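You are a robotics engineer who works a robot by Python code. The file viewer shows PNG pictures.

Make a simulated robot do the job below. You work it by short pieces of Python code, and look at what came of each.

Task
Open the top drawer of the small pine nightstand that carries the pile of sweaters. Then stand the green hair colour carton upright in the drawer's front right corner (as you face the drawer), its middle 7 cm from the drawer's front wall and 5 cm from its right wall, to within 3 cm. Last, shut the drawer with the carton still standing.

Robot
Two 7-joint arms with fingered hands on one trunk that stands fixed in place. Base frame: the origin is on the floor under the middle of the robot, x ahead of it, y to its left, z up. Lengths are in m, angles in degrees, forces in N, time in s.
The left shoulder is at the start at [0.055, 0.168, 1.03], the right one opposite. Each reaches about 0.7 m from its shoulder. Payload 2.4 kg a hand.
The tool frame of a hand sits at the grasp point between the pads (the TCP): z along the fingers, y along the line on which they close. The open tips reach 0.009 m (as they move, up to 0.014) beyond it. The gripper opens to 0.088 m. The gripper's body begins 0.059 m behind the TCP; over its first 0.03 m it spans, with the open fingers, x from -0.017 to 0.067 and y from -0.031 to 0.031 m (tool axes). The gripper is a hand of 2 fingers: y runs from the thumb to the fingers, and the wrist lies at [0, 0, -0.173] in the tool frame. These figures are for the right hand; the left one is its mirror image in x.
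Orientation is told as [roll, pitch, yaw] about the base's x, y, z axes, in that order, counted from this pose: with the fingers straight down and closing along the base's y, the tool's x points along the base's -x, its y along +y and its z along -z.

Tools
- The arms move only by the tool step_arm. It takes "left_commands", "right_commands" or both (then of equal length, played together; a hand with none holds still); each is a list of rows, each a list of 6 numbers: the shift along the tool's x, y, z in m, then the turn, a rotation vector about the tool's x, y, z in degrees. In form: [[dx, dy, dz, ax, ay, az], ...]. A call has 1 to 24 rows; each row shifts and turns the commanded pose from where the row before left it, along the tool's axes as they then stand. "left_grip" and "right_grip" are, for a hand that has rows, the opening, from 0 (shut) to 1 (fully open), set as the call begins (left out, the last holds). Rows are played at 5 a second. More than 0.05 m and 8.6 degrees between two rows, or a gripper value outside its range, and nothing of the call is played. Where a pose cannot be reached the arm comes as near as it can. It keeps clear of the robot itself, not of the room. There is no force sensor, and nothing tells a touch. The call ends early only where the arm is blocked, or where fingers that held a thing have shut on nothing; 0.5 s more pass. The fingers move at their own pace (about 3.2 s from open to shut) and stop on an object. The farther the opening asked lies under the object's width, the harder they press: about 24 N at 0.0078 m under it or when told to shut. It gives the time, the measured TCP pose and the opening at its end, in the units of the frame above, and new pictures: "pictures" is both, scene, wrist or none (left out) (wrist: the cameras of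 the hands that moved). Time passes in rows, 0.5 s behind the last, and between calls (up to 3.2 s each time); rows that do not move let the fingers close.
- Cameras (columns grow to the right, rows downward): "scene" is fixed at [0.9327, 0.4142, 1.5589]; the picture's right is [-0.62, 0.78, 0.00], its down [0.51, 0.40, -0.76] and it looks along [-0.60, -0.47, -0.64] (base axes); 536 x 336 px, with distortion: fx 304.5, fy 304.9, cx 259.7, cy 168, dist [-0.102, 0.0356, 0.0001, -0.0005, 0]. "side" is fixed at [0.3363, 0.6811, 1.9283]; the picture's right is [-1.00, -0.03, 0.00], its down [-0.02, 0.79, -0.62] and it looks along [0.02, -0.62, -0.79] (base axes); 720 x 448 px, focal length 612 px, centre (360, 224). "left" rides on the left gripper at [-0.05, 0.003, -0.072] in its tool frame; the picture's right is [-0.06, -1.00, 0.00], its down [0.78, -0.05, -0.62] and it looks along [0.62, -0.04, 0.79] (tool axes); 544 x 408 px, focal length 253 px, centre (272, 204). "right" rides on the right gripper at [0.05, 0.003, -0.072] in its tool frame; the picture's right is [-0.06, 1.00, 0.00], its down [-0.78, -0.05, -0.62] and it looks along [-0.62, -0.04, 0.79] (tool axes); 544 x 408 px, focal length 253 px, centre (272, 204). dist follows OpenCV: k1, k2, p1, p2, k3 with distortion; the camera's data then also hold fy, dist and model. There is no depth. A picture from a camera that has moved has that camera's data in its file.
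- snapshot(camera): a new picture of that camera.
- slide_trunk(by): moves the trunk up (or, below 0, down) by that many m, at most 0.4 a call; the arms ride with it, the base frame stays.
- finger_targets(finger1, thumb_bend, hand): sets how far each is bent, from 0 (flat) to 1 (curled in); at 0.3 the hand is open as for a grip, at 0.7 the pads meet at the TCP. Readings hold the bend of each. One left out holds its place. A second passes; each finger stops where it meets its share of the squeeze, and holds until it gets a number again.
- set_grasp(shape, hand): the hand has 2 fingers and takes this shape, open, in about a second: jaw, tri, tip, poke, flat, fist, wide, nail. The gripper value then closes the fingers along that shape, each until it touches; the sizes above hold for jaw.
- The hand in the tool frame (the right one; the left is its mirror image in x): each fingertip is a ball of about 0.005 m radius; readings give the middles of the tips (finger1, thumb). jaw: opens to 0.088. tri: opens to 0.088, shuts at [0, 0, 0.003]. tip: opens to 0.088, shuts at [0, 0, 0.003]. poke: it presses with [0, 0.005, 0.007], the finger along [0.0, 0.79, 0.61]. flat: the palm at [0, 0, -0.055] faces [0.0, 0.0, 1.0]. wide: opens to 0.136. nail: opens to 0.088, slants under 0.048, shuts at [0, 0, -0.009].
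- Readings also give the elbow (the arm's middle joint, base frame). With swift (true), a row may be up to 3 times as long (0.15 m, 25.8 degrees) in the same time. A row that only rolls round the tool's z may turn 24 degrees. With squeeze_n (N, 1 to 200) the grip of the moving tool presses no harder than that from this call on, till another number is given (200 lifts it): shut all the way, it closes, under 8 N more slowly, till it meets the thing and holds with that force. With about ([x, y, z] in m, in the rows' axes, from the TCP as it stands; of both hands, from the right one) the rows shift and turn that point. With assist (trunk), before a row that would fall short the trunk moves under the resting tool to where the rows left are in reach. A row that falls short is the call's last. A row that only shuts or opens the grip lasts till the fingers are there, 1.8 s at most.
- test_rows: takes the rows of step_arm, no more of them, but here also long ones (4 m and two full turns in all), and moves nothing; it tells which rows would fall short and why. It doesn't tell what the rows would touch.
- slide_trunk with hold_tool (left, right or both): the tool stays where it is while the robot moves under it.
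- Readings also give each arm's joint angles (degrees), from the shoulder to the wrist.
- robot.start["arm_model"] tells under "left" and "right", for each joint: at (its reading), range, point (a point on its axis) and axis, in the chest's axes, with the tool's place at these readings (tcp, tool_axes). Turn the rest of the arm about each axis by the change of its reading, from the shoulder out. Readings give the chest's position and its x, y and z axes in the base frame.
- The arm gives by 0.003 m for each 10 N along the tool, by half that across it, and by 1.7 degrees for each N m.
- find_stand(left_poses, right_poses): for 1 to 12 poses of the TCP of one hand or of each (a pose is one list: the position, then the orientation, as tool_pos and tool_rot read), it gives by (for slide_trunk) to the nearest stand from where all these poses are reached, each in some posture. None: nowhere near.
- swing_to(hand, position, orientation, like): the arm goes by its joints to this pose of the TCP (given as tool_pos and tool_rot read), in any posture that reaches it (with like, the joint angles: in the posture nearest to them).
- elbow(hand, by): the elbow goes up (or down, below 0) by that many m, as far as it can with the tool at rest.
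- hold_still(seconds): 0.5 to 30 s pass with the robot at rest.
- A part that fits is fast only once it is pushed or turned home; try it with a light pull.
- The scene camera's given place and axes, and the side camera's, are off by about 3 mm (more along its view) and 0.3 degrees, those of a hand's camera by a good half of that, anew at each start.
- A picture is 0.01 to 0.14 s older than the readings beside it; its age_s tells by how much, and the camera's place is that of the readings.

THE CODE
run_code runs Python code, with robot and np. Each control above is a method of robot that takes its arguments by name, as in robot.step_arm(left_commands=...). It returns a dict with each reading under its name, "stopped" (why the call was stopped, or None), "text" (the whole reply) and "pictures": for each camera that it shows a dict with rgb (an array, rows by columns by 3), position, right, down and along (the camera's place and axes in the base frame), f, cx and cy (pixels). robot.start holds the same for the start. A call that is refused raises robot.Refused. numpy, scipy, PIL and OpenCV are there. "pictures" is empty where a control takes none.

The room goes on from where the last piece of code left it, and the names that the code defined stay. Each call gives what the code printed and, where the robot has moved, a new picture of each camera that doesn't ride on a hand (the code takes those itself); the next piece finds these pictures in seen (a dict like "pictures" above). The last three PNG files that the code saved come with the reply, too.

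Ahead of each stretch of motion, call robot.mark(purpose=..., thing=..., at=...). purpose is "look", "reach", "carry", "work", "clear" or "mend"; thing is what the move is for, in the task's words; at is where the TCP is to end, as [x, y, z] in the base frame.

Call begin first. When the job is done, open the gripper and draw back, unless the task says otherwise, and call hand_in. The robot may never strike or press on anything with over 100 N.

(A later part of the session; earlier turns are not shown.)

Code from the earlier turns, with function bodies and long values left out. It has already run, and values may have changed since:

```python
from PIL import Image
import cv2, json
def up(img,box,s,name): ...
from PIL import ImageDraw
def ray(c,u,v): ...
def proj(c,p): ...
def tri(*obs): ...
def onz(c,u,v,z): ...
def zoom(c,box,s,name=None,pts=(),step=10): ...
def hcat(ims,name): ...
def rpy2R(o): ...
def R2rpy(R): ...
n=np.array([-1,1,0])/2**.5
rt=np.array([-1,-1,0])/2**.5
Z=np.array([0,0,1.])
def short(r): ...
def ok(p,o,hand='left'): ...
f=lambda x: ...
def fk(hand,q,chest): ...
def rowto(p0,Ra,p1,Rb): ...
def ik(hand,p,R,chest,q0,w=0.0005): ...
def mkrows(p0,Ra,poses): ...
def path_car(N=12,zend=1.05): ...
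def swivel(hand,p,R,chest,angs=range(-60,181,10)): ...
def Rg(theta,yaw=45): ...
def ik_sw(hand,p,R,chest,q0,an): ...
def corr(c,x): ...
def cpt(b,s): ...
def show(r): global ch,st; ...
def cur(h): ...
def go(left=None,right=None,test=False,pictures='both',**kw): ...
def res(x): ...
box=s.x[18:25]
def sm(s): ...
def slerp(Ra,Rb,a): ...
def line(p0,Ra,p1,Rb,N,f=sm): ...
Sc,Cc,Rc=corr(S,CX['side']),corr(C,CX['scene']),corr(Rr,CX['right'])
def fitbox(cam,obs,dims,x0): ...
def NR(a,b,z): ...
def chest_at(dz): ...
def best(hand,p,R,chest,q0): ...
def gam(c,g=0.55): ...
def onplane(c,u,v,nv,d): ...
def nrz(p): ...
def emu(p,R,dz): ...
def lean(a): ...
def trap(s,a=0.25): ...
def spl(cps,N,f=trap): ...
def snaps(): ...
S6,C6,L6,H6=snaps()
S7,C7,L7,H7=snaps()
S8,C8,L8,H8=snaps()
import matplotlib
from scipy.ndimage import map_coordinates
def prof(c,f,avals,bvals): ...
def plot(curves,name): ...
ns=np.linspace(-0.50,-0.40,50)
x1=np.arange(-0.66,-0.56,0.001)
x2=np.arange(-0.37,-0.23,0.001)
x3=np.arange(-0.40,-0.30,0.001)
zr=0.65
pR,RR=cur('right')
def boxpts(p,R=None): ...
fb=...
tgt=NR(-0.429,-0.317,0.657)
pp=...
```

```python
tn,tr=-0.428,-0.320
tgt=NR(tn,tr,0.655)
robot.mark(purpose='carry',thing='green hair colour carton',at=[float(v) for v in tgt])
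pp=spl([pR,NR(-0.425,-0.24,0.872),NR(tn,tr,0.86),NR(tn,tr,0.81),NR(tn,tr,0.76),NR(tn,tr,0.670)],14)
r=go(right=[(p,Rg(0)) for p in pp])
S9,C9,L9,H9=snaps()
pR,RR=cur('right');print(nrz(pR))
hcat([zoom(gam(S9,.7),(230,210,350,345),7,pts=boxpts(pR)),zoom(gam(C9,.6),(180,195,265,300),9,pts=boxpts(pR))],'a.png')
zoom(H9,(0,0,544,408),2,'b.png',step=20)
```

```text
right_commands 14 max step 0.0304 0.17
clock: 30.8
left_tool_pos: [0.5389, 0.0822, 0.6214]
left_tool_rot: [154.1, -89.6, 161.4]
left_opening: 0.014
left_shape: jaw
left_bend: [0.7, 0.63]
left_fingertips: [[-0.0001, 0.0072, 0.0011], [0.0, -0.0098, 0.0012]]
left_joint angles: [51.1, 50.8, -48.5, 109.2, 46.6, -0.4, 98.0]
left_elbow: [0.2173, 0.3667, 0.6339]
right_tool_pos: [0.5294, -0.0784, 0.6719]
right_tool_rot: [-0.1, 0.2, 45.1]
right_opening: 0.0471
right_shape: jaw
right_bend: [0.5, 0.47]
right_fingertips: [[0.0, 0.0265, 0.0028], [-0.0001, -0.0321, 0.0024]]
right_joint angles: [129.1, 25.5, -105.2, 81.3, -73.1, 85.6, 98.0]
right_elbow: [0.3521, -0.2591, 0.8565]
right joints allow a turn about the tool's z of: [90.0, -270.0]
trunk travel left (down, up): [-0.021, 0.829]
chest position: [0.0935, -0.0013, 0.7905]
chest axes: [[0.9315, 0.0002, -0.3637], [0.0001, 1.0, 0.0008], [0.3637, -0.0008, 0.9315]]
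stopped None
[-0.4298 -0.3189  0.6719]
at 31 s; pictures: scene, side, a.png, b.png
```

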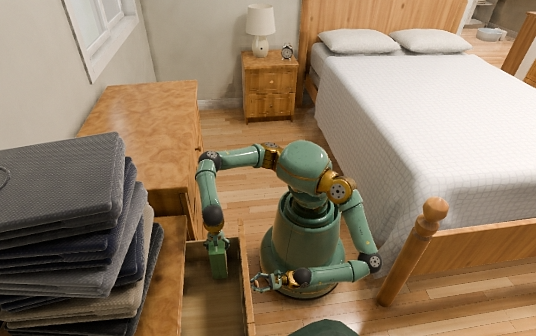

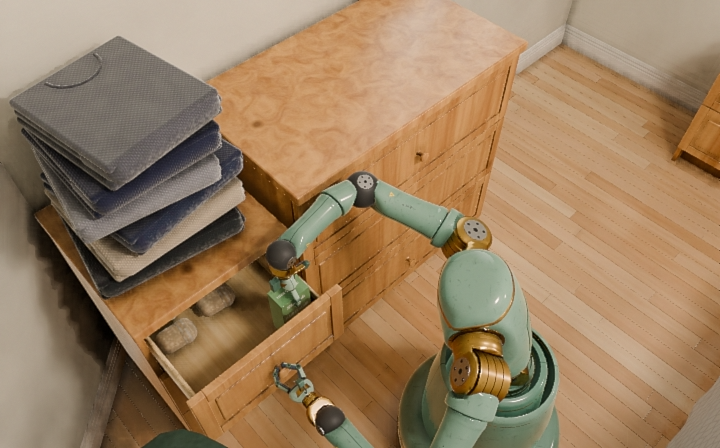

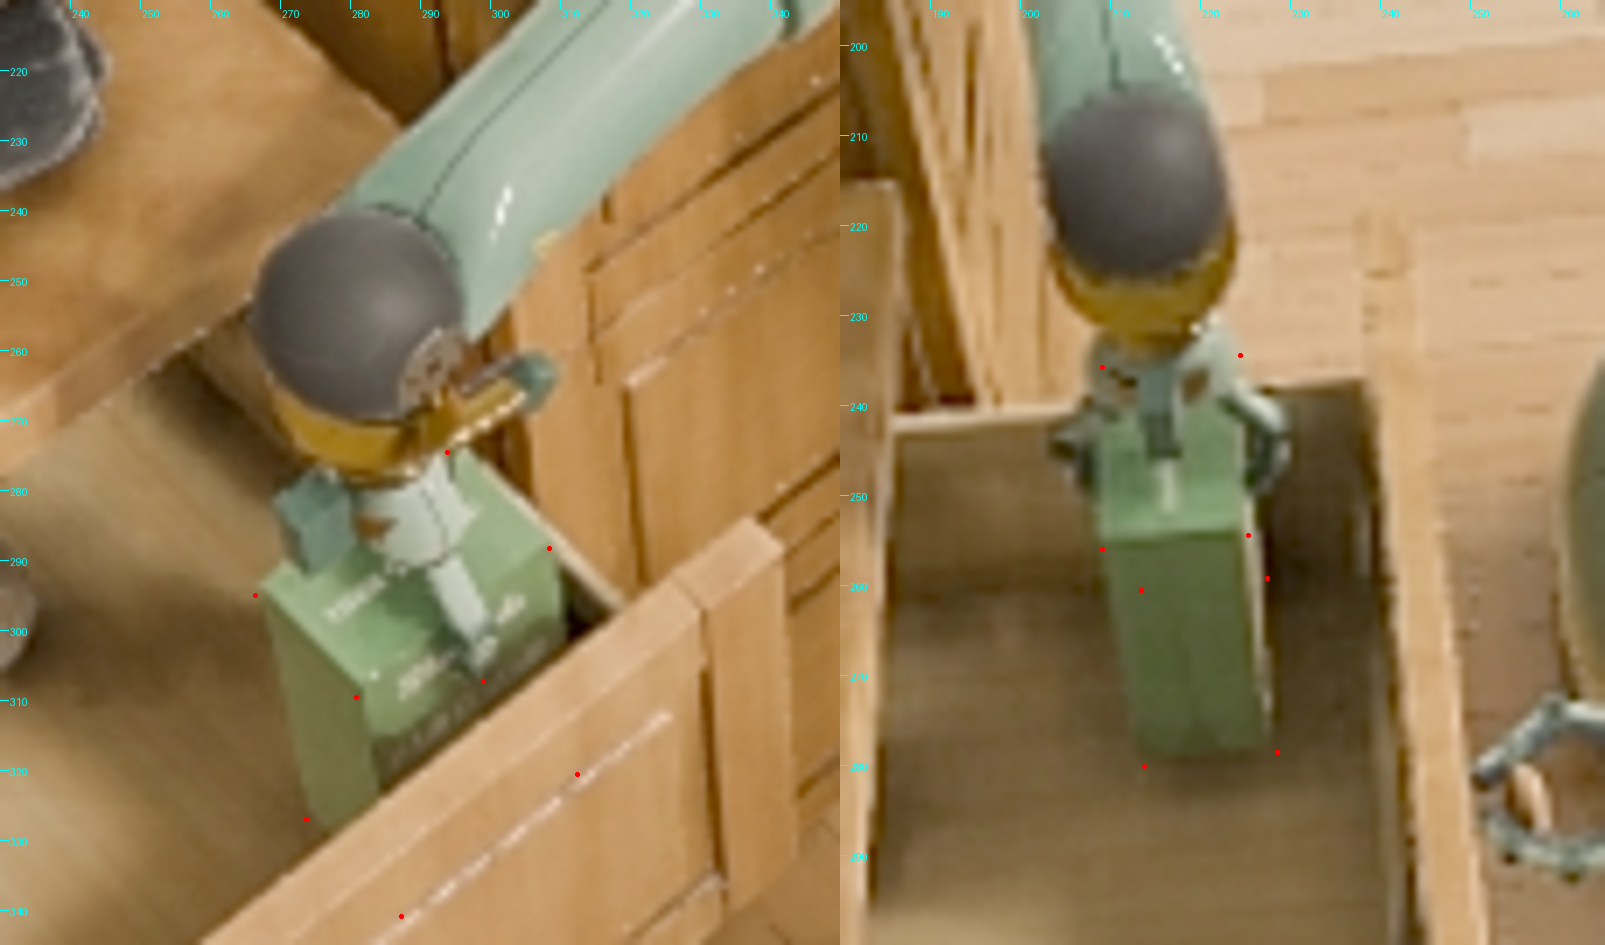

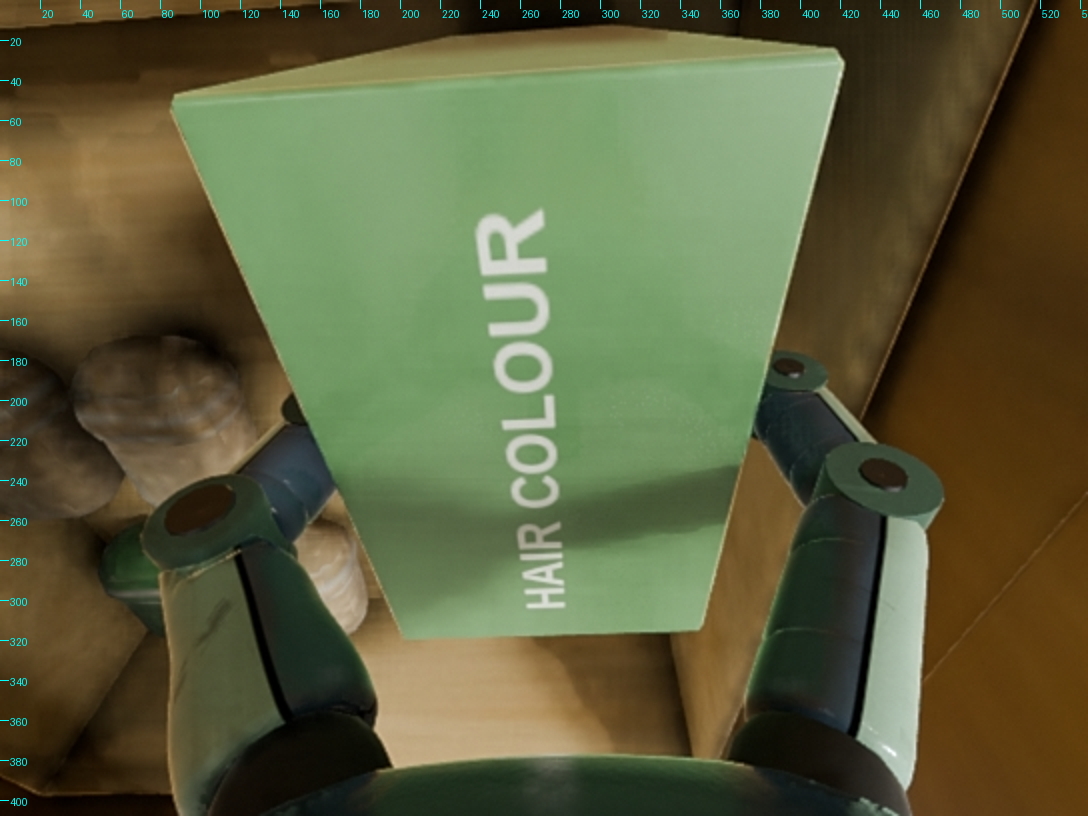

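```python
print('left floor junction',nrz(onplane(H9,187,299,rt,-0.6145)))
print('front-left vertical edge',nrz(onplane(H9,336,320,rt,-0.6145)),nrz(onplane(H9,346,376,rt,-0.6145)))
print('front wall top',nrz(onz(H9,513,2,0.65)),nrz(onz(H9,435,200,0.65)))
print('right floor junction',nrz(onz(H9,60,22,0.526)),nrz(onz(H9,200,10,0.526)))
hcat([zoom(gam(H9,.6),(140,250,220,380),6),zoom(gam(H9,.5),(0,0,260,100),4,step=20)],'a.png')
```

```text
left floor junction [-0.5772 -0.6145  0.5276]
front-left vertical edge [-0.3594 -0.6145  0.5664] [-0.3608 -0.6145  0.633 ]
front wall top [-0.3579 -0.2742  0.65  ] [-0.3563 -0.3447  0.65  ]
right floor junction [-0.574  -0.2708  0.526 ] [-0.4752 -0.2702  0.526 ]
at 31 s; pictures: a.png
```

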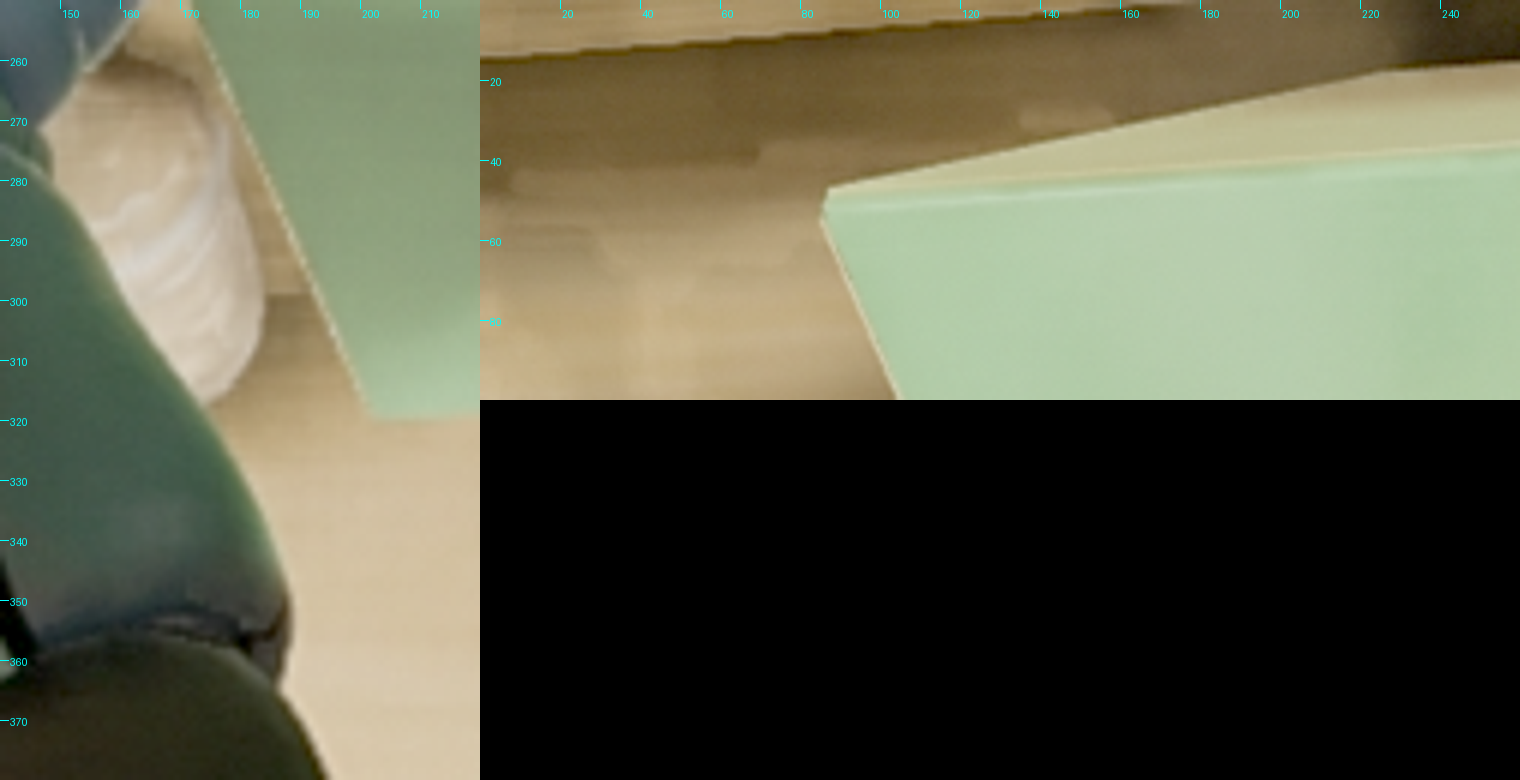

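```python
r=robot.step_arm(right_commands=[[0,0,0.007,0,0,0],[0,0,0.006,0,0,0],[0,0,0.0035,0,0,0]]);show(r)
S10,C10,L10,H10=snaps()
pR,RR=cur('right');print(nrz(pR))
def shift(A,B,box_):
    a=cv2.cvtColor(A['rgb'],cv2.COLOR_RGB2GRAY);b=cv2.cvtColor(B['rgb'],cv2.COLOR_RGB2GRAY)
    p=np.float32(box_).reshape(-1,1,2);q,_,_=cv2.calcOpticalFlowPyrLK(a,b,p,None,winSize=(25,25),maxLevel=2);return (q-p).reshape(-1,2).round(2)
print(shift(H9,H10,[(255,118),(262,185),(273,295)]))
hcat([zoom(gam(S10,.7),(230,210,350,345),7,pts=boxpts(pR)),zoom(gam(C10,.6),(180,195,265,300),9,pts=boxpts(pR))],'a.png')
zoom(H10,(0,0,544,408),2,'b.png',step=20)
```

```text
clock: 31.7
left_tool_pos: [0.5388, 0.0822, 0.6214]
left_tool_rot: [154.2, -89.6, 161.2]
left_opening: 0.014
left_shape: jaw
left_bend: [0.7, 0.63]
left_fingertips: [[-0.0001, 0.0072, 0.0011], [0.0, -0.0098, 0.0012]]
left_joint angles: [51.1, 50.8, -48.5, 109.2, 46.6, -0.4, 98.0]
left_elbow: [0.2173, 0.3667, 0.6339]
right_tool_pos: [0.5279, -0.0776, 0.6553]
right_tool_rot: [0.0, 0.2, 45.0]
right_opening: 0.0471
right_shape: jaw
right_bend: [0.5, 0.47]
right_fingertips: [[0.0, 0.0265, 0.0028], [-0.0001, -0.0321, 0.0024]]
right_joint angles: [127.5, 25.6, -105.9, 82.3, -74.4, 83.8, 98.7]
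right_elbow: [0.3561, -0.2625, 0.8519]
right joints allow a turn about the tool's z of: [90.0, -270.0]
trunk travel left (down, up): [-0.021, 0.829]
chest position: [0.0935, -0.0013, 0.7906]
chest axes: [[0.9315, 0.0002, -0.3637], [0.0001, 1.0, 0.0008], [0.3637, -0.0008, 0.9315]]
[-0.4282 -0.3184  0.6553]
[[ 0.06  0.92]
 [-0.01  0.93]
 [-0.08  0.12]]
at 32 s; pictures: scene, side, a.png, b.png
```

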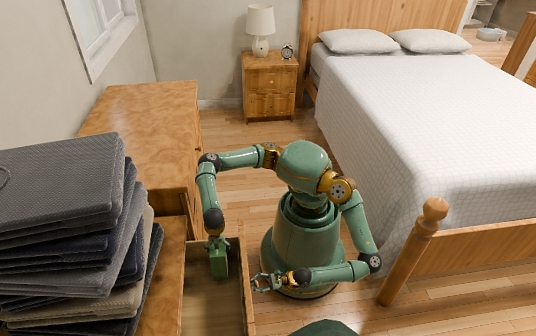

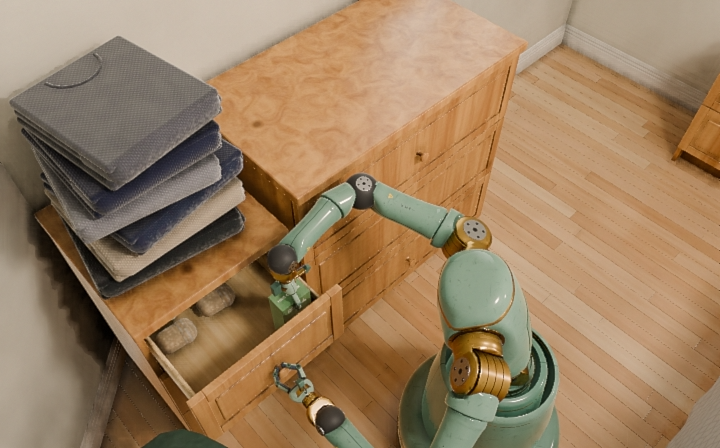

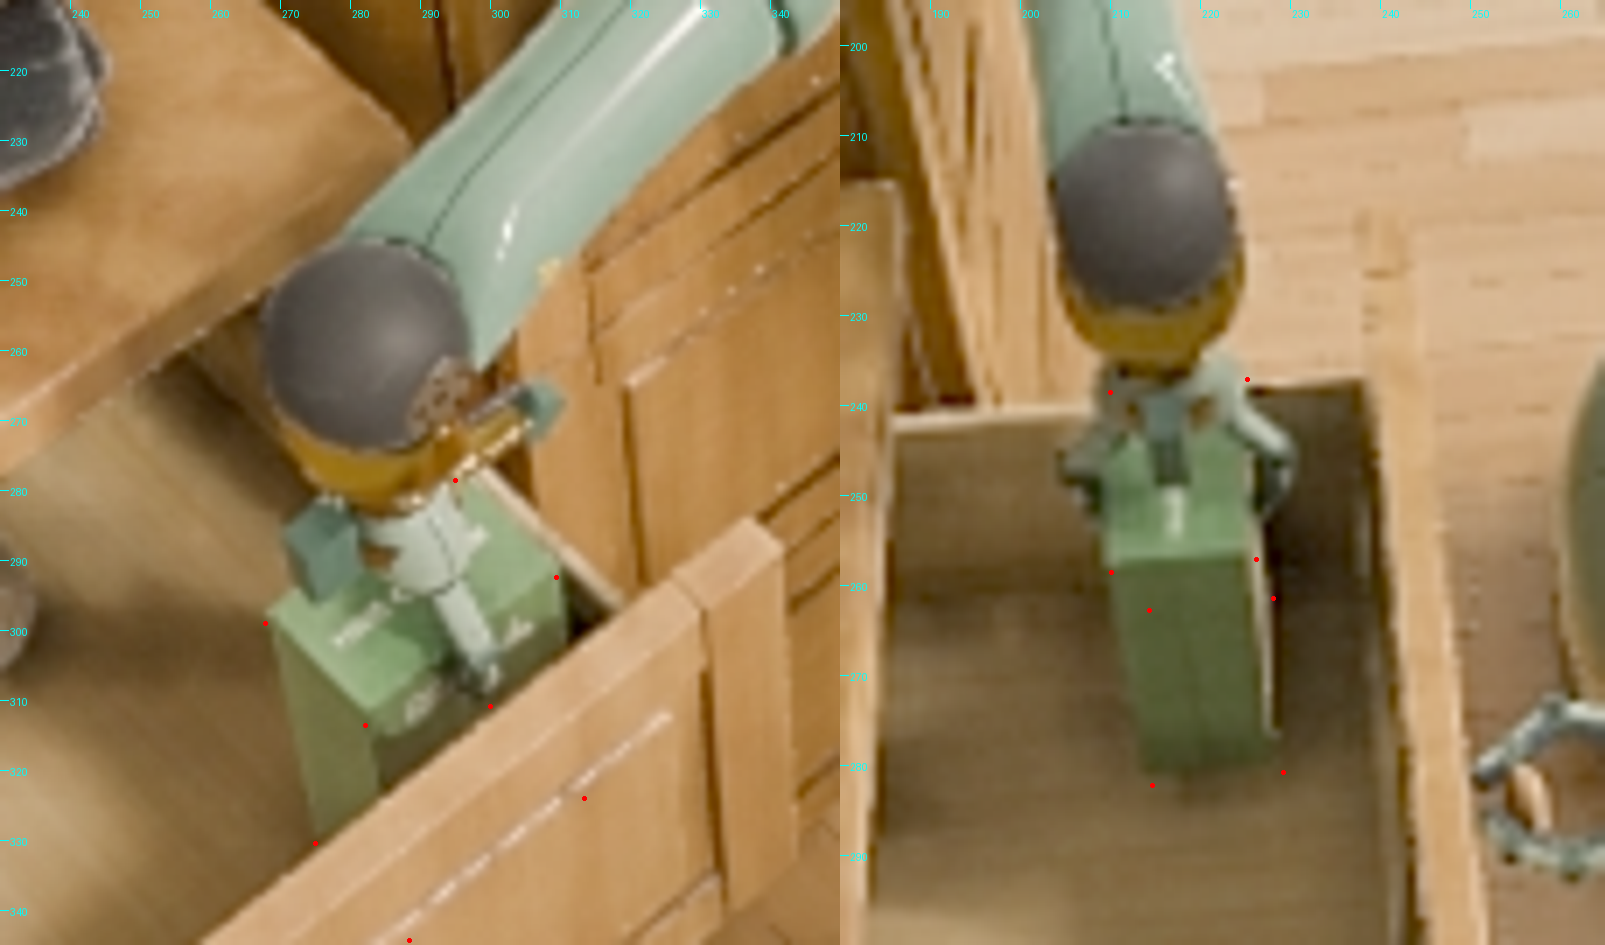

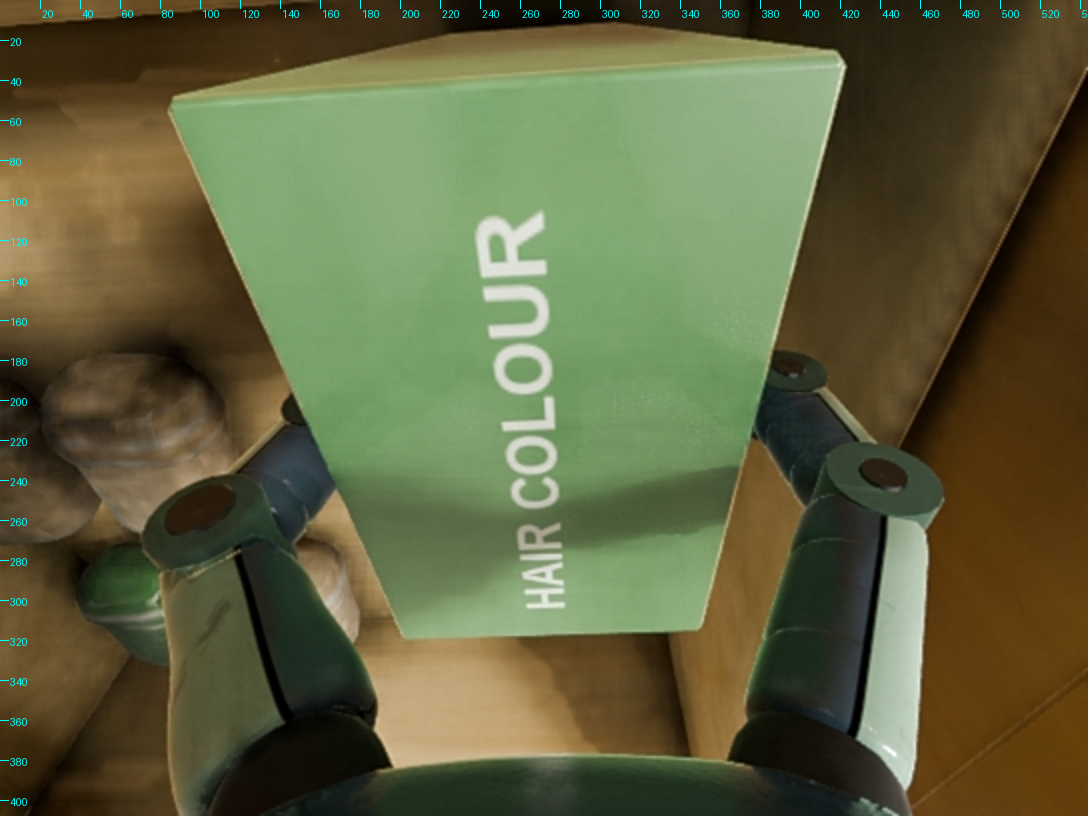

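```python
outp=NR(-0.39,-0.275,0.81)
robot.mark(purpose='clear',thing='green hair colour carton',at=[float(v) for v in outp])
r=robot.step_arm(right_commands=[[0]*6],right_grip=0.88);show(r)
if r['right_opening']>0.068:
    pR,RR=cur('right')
    pp=spl([pR,pR+0.05*Z,pR+0.11*Z,outp],7)
    r=go(right=[(p,RR) for p in pp])
S11,C11,L11,H11=snaps()
hcat([zoom(gam(S11,.7),(230,230,350,345),7),zoom(gam(C11,.6),(180,205,265,300),9)],'a.png')
zoom(H11,(0,0,544,408),2,'b.png',step=20)
```

```text
clock: 33.0
left_tool_pos: [0.5388, 0.0823, 0.6214]
left_tool_rot: [154.5, -89.5, 161.1]
left_opening: 0.014
left_shape: jaw
left_bend: [0.7, 0.63]
left_fingertips: [[-0.0001, 0.0072, 0.0011], [0.0, -0.0098, 0.0012]]
left_joint angles: [51.1, 50.8, -48.6, 109.2, 46.6, -0.4, 98.0]
left_elbow: [0.2174, 0.3654, 0.6329]
right_tool_pos: [0.5279, -0.0781, 0.655]
right_tool_rot: [0.0, 0.2, 45.0]
right_opening: 0.0779
right_shape: jaw
right_bend: [0.35, 0.35]
right_fingertips: [[-0.0005, 0.0442, 0.0039], [0.0002, -0.0456, 0.0039]]
right_joint angles: [127.5, 25.7, -105.9, 82.3, -74.5, 83.8, 98.6]
right_elbow: [0.3561, -0.2625, 0.8519]
right joints allow a turn about the tool's z of: [90.0, -270.0]
trunk travel left (down, up): [-0.021, 0.829]
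chest position: [0.0934, -0.0013, 0.7906]
chest axes: [[0.9316, 0.0002, -0.3635], [0.0001, 1.0, 0.0007], [0.3635, -0.0007, 0.9316]]
right_commands 7 max step 0.0329 0.0
clock: 35.4
left_tool_pos: [0.5387, 0.0823, 0.6214]
left_tool_rot: [155.0, -89.5, 160.4]
left_opening: 0.0141
left_shape: jaw
left_bend: [0.7, 0.63]
left_fingertips: [[-0.0001, 0.0072, 0.0011], [0.0, -0.0098, 0.0012]]
left_joint angles: [51.0, 50.8, -48.2, 109.5, 46.6, -0.7, 98.1]
left_elbow: [0.22, 0.3616, 0.632]
right_tool_pos: [0.4724, -0.0806, 0.8102]
right_tool_rot: [-0.2, 0.1, 45.0]
right_opening: 0.0779
right_shape: jaw
right_bend: [0.35, 0.35]
right_fingertips: [[-0.0005, 0.0442, 0.0039], [0.0002, -0.0456, 0.0039]]
right_joint angles: [145.7, 28.2, -98.1, 85.5, -60.6, 101.0, 102.9]
right_elbow: [0.3205, -0.2718, 0.9234]
right joints allow a turn about the tool's z of: [80.0, -280.0]
trunk travel left (down, up): [-0.021, 0.829]
chest position: [0.0942, 0.0001, 0.7909]
chest axes: [[0.9311, 0.0002, -0.3647], [0.0001, 1.0, 0.0008], [0.3647, -0.0007, 0.9311]]
stopped None
at 35 s; pictures: scene, side, a.png, b.png
```

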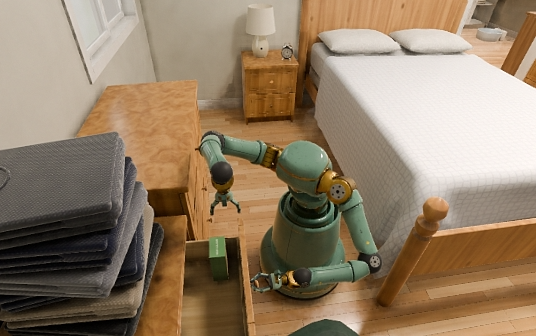

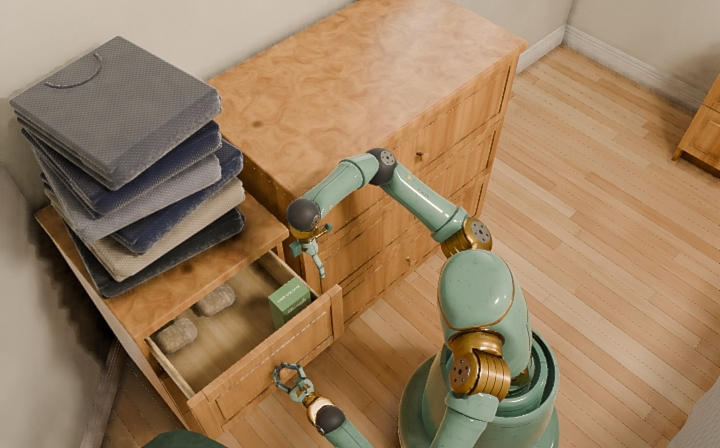

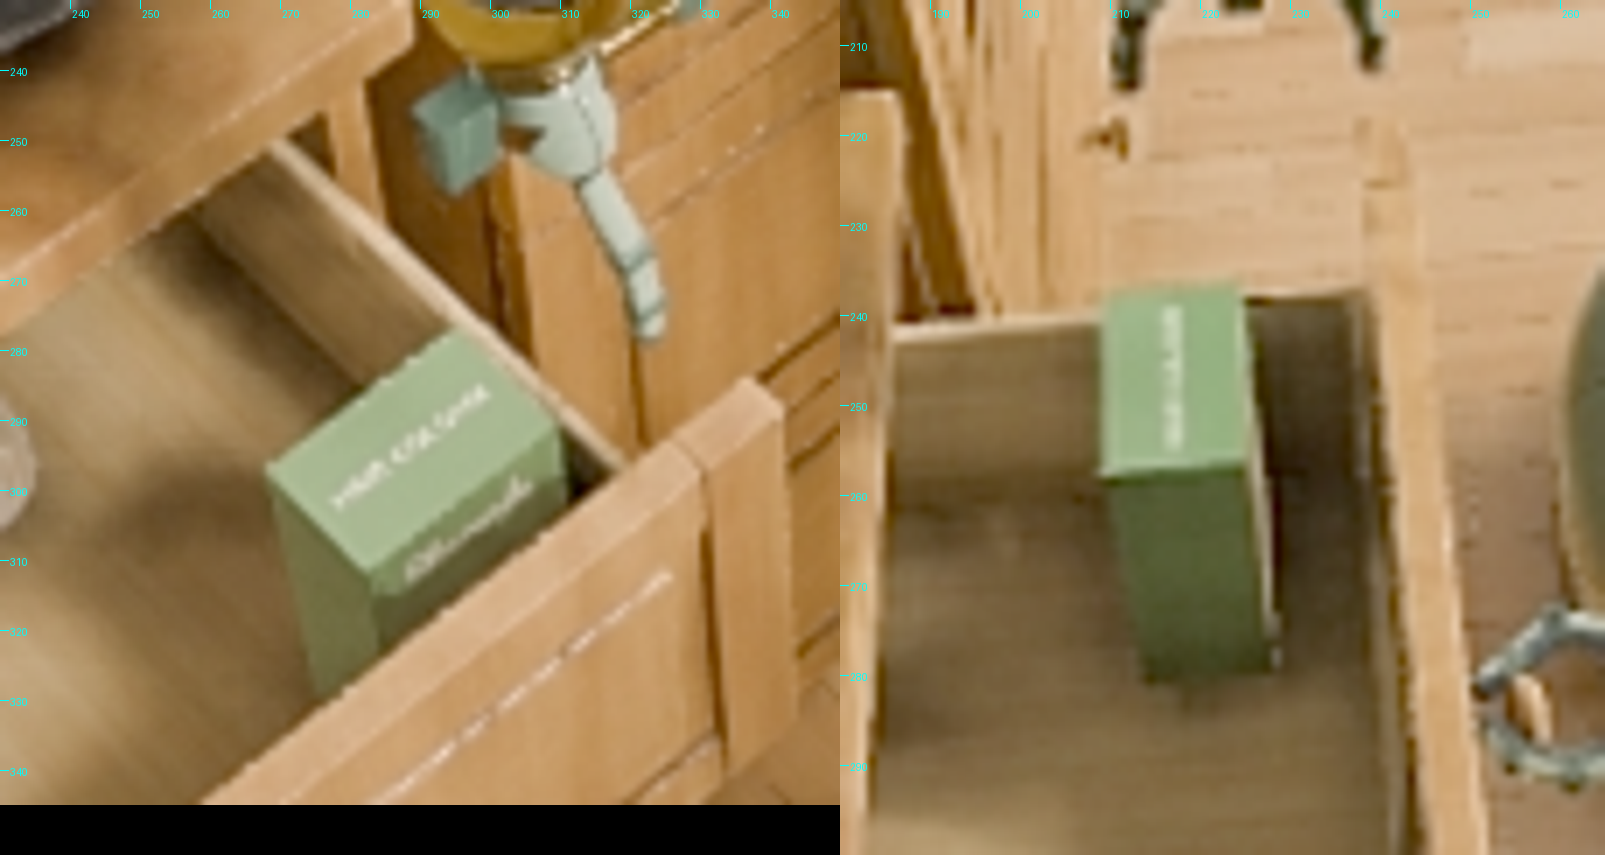

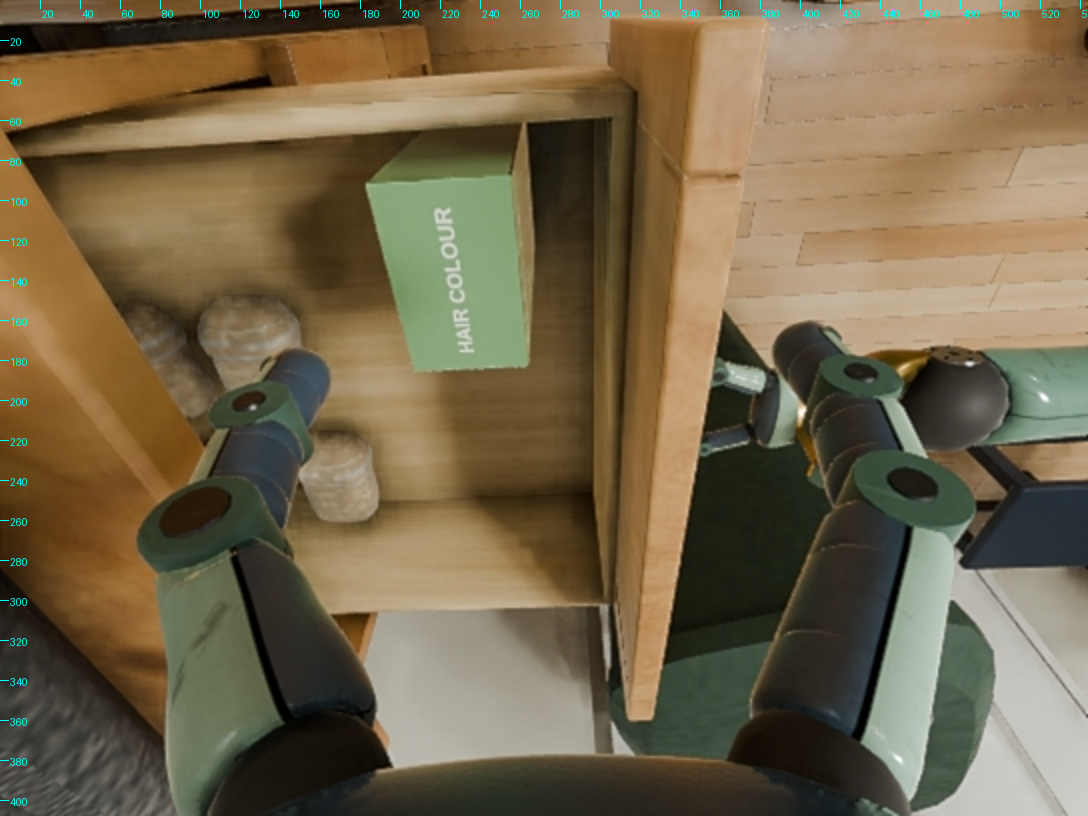

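```python
top=[tri((H11,183,91.3),(S11,295.8,276.3),(C11,209.2,237.5)),tri((H11,255.5,87),(S11,310,290.5),(C11,224,236)),tri((H11,264,183.5),(S11,282.5,311.5),(C11,225,256.5)),tri((H11,206.5,185.3),(S11,268,296.7),(C11,208.8,258))]
for t_ in top: print(nrz(t_[0]),t_[1])
cm=nrz(np.mean([t_[0] for t_ in top],axis=0));cr=nrz(onz(H11,305.5,58.5,0.65));print('carton',cm,'inner corner',cr,'dist',cr-cm)
print('rail underside',nrz(onplane(S11,275.5,246.3,n,-0.562)),nrz(onplane(H11,40,115,n,-0.562)),nrz(onplane(H11,80,185,n,-0.562)))
N=22
ds=np.diff([0.185*trap(i/N,0.3) for i in range(N+1)]);print(ds.round(4))
print(robot.test_rows(left_commands=[[0,0,float(d),0,0,0] for d in ds]+[[0,0,0.035,0,0,0]])['text'])
print(robot.test_rows(left_commands=[[0]*6])['text'])
```

```text
[-0.4569 -0.274   0.6835] [array([-1.2, -1.2]), array([-0.5,  0.3]), array([ 0.3, -0.2])]
[-0.4035 -0.2744  0.6835] [array([-1.2, -1. ]), array([-0.4, -0.2]), array([ 0.5, -0. ])]
[-0.4039 -0.3586  0.6829] [array([-0.7, -0.8]), array([-0.6,  0.2]), array([ 0.4, -0.3])]
[-0.4584 -0.3581  0.6823] [array([-1. , -0.5]), array([-0.5,  0.3]), array([ 0.3, -0.3])]
carton [-0.4307 -0.3163  0.6831] inner corner [-0.3633 -0.2642  0.65  ] dist [ 0.0674  0.0521 -0.0331]
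rail underside [-0.562  -0.2514  0.682 ] [-0.562  -0.2822  0.6946] [-0.562  -0.3418  0.6981]
[0.0009 0.0027 0.0046 0.0064 0.0082 0.01   0.0117 0.012  0.012  0.012
 0.012  0.012  0.012  0.012  0.012  0.0117 0.01   0.0082 0.0064 0.0046
 0.0027 0.0009]
every row is in reach
left fingertips at the last pose, as now bent (base frame): [[0.698, -0.066, 0.618], [0.686, -0.078, 0.618]]
every row is in reach
left fingertips at the last pose, as now bent (base frame): [[0.542, 0.09, 0.617], [0.53, 0.078, 0.617]]
at 35 s; pictures: scene, side
```

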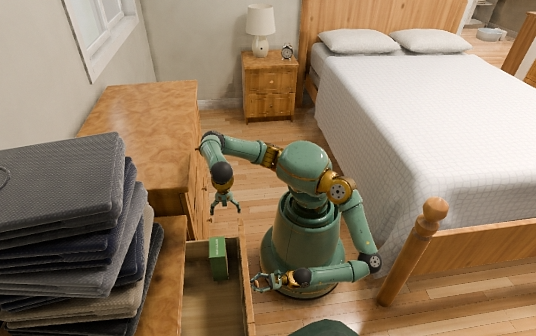

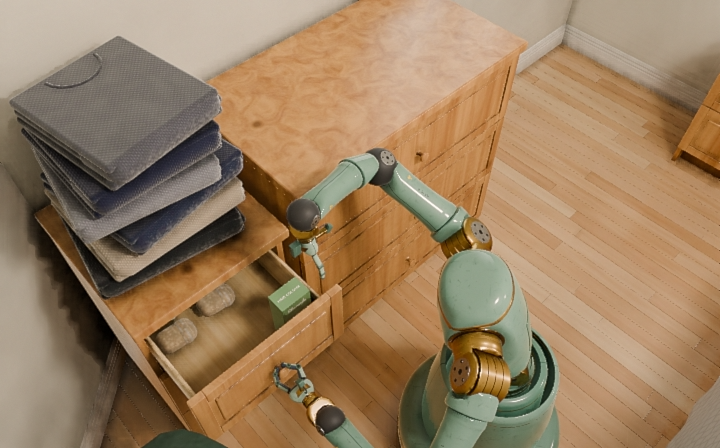

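```python
robot.mark(purpose='work',thing='top drawer',at=[float(v) for v in NR(-0.535,-0.439,0.619)])
N=16
ds=np.diff([0.165*trap(i/N,0.3) for i in range(N+1)])
r=robot.step_arm(left_commands=[[0,0,float(d),0,0,0] for d in ds]);show(r);print(r['stopped'])
S12,C12,L12,H12=snaps()
print(nrz(cur('left')[0]))
hcat([zoom(gam(S12,.7),(190,220,320,370),6),zoom(gam(C12,.6),(170,205,255,320),8)],'a.png')
zoom(gam(H12,.7),(0,0,544,408),2,'b.png',step=20)
zoom(L12,(0,0,544,408),1.5,'c.png',step=20)
```

```text
clock: 38.9
left_tool_pos: [0.6529, -0.0276, 0.6234]
left_tool_rot: [166.3, -89.6, 149.4]
left_opening: 0.0161
left_shape: jaw
left_bend: [0.72, 0.62]
left_fingertips: [[-0.0002, 0.0054, -0.0002], [0.0009, -0.0078, -0.0019]]
left_joint angles: [77.8, 22.4, -68.3, 71.4, 49.6, 3.6, 98.9]
left_elbow: [0.3322, 0.2477, 0.6507]
right_tool_pos: [0.4718, -0.0781, 0.809]
right_tool_rot: [-0.2, 0.2, 45.0]
right_opening: 0.0779
right_shape: jaw
right_bend: [0.35, 0.35]
right_fingertips: [[-0.0005, 0.0442, 0.0039], [0.0002, -0.0456, 0.0039]]
right_joint angles: [145.5, 28.0, -98.1, 85.0, -60.8, 101.0, 102.6]
right_elbow: [0.3187, -0.2727, 0.9235]
left joints allow a turn about the tool's z of: [360.0, -90.0]
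trunk travel left (down, up): [-0.021, 0.829]
chest position: [0.0924, 0.0005, 0.7921]
chest axes: [[0.9319, -0.0002, -0.3627], [0.0001, 1.0, -0.0004], [0.3627, 0.0003, 0.9319]]
None
[-0.4812 -0.4422  0.6234]
at 39 s; pictures: scene, side, a.png, b.png, c.png
```

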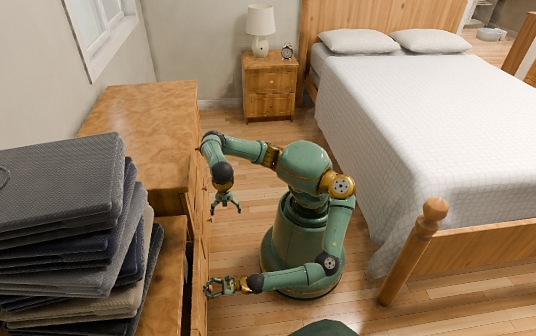

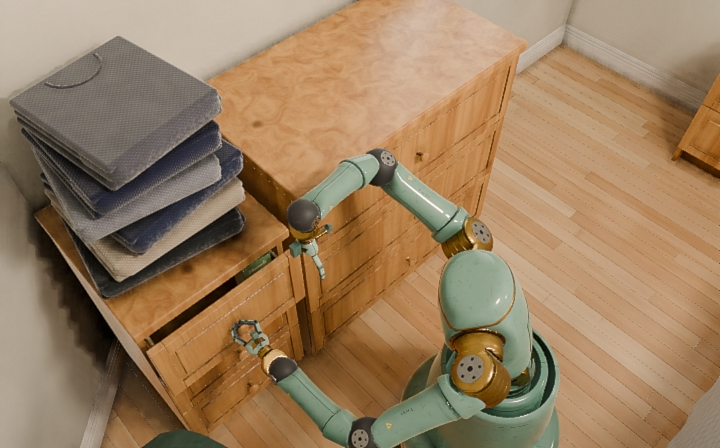

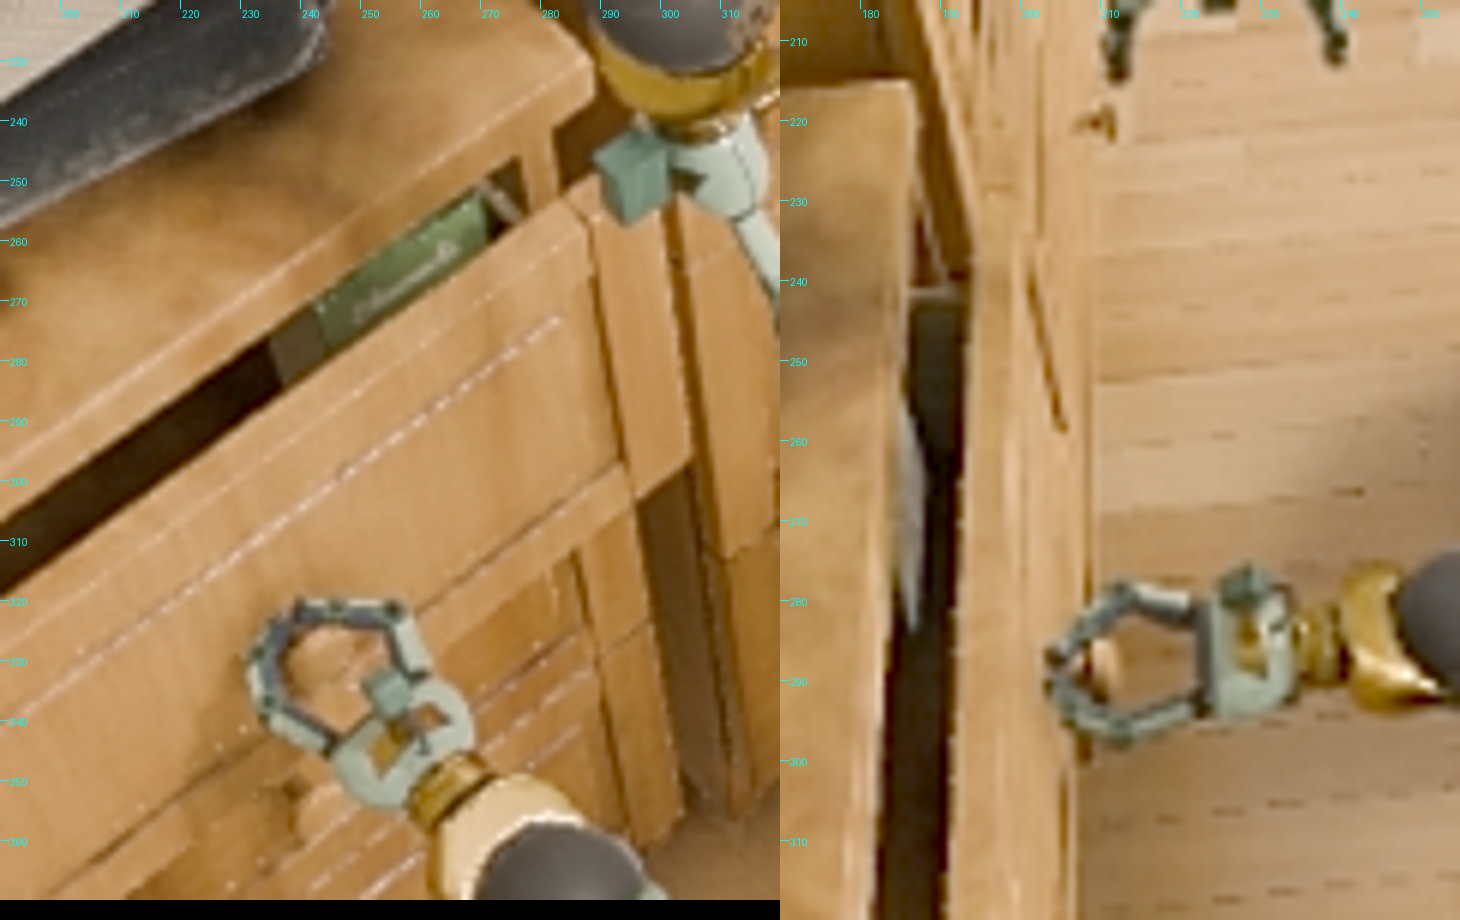

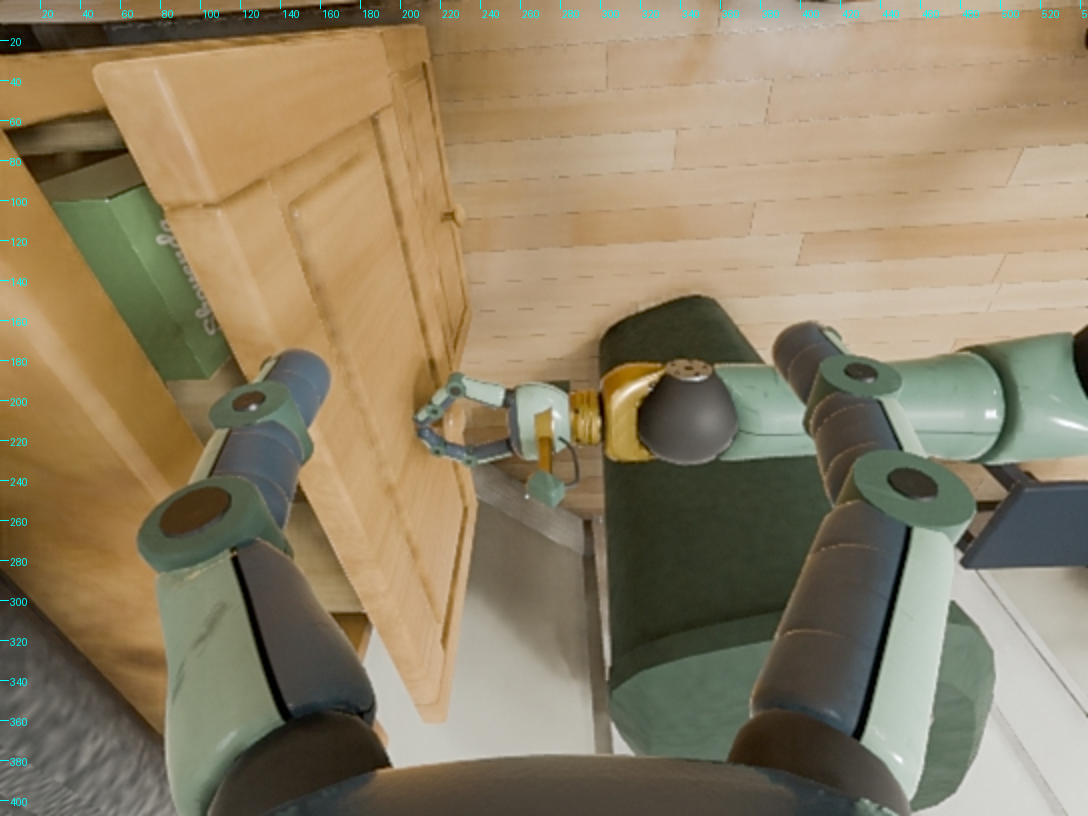

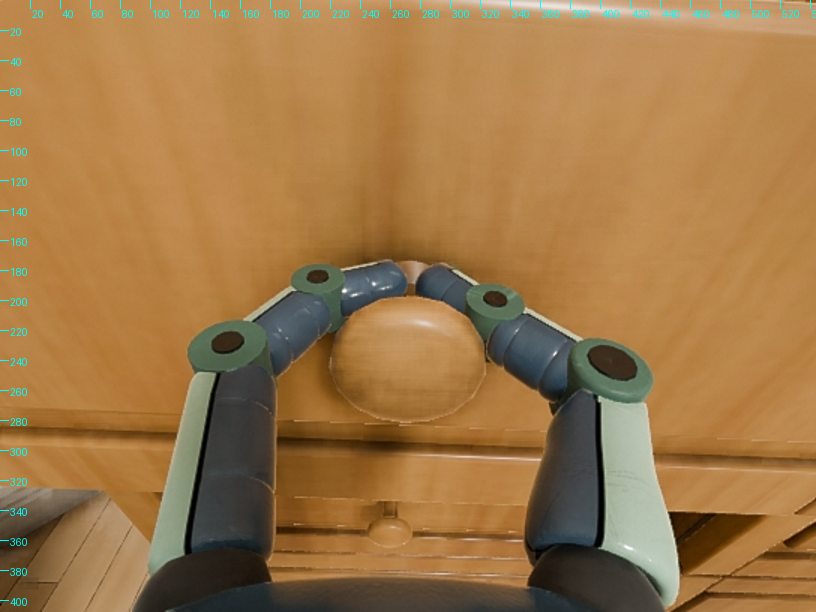

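```python
print(nrz(onz(S12,296,303.3,0.512))-nrz(onz(Sc,281.7,291.6,0.512)),nrz(onz(S12,305.5,295.5,0.512))-nrz(onz(Sc,291.8,284,0.512)))
print('carton front edge',nrz(onz(H12,53.5,100,0.683)),nrz(onz(H12,103,189.5,0.683)),'before',nrz(onz(H11,255.5,87,0.683)),nrz(onz(H11,264,183.5,0.683)))
print('panel inner top',nrz(onz(H12,82,103.5,0.725)),nrz(onz(H11,340.5,88,0.725)))
hcat([zoom(Sc,(260,265,320,320),10),zoom(S12,(260,265,320,320),10)],'a.png')
print(nrz(onz(L12,271.5,238.5,0.6177)),nrz(onz(L6,268.3,206,0.6177)),nrz(onz(L8,265.5,222.5,0.6177)))
```

```text
[0.0548 0.0046 0.    ] [0.0538 0.0034 0.    ]
carton front edge [-0.5554 -0.2745  0.683 ] [-0.557  -0.3569  0.683 ] before [-0.4028 -0.2752  0.683 ] [-0.4033 -0.3594  0.683 ]
panel inner top [-0.5036 -0.2677  0.725 ] [-0.3507 -0.2688  0.725 ]
[-0.4625 -0.4397  0.6177] [-0.5192 -0.4393  0.6177] [-0.3091 -0.44    0.6177]
at 39 s; pictures: a.png
```

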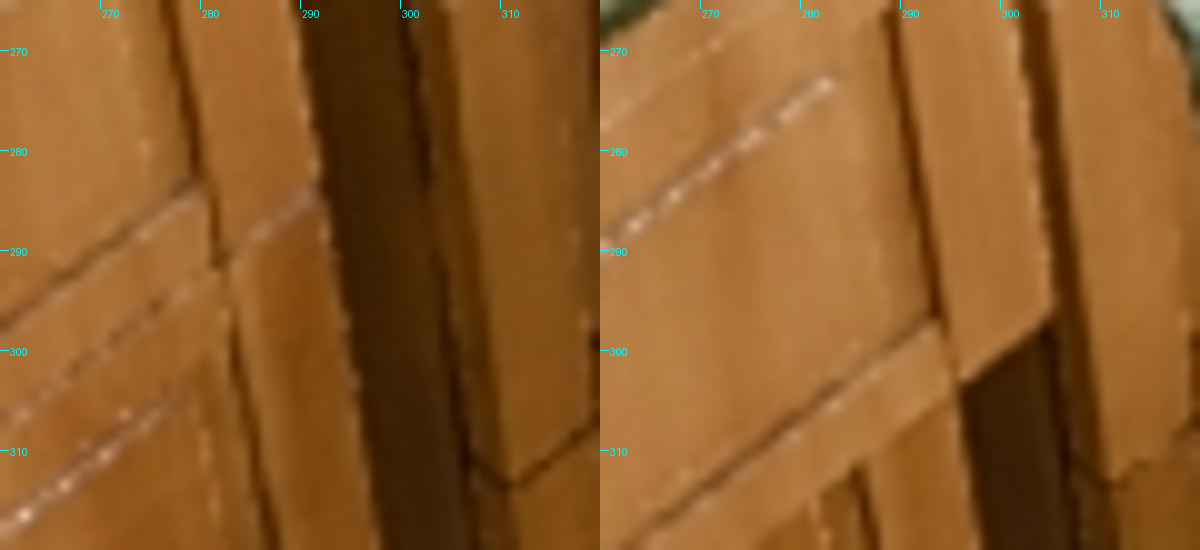

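```python
robot.mark(purpose='work',thing='top drawer',at=[float(v) for v in NR(-0.539,-0.441,0.622)])
ds=[0.002,0.006,0.009,0.010,0.010,0.008,0.006,0.004,0.0025,0.0015];print(sum(ds))
r=robot.step_arm(left_commands=[[0,0,float(d),0,0,0] for d in ds]);show(r);print(r['stopped'])
S13,C13,L13,H13=snaps()
print(nrz(cur('left')[0]))
hcat([zoom(Sc,(250,225,310,320),10),zoom(S13,(250,225,310,320),10)],'a.png')
zoom(gam(H13,.9),(0,0,544,408),2,'b.png',step=20)
hcat([zoom(L7,(0,0,544,408),1.5,step=20),zoom(L13,(0,0,544,408),1.5,step=20)],'c.png')
```

```text
0.059
clock: 41.3
left_tool_pos: [0.6934, -0.07, 0.6234]
left_tool_rot: [165.3, -89.4, 150.3]
left_opening: 0.0164
left_shape: jaw
left_bend: [0.72, 0.62]
left_fingertips: [[-0.0002, 0.0054, -0.0002], [0.0009, -0.0078, -0.0019]]
left_joint angles: [90.0, 8.3, -85.5, 45.5, 50.3, 15.5, 112.6]
left_elbow: [0.3655, 0.1783, 0.6881]
right_tool_pos: [0.4707, -0.079, 0.8087]
right_tool_rot: [-0.3, 0.1, 45.1]
right_opening: 0.0779
right_shape: jaw
right_bend: [0.35, 0.35]
right_fingertips: [[-0.0005, 0.0442, 0.0039], [0.0002, -0.0456, 0.0039]]
right_joint angles: [145.5, 28.0, -98.1, 84.9, -60.8, 101.0, 102.5]
right_elbow: [0.3174, -0.2692, 0.9261]
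left joints allow a turn about the tool's z of: [350.0, -60.0]
trunk travel left (down, up): [-0.021, 0.829]
chest position: [0.0919, 0.0009, 0.7921]
chest axes: [[0.9321, 0.0, -0.3623], [-0.0003, 1.0, -0.0009], [0.3623, 0.0009, 0.9321]]
None
[-0.5398 -0.4408  0.6234]
at 41 s; pictures: scene, side, a.png, b.png, c.png
```

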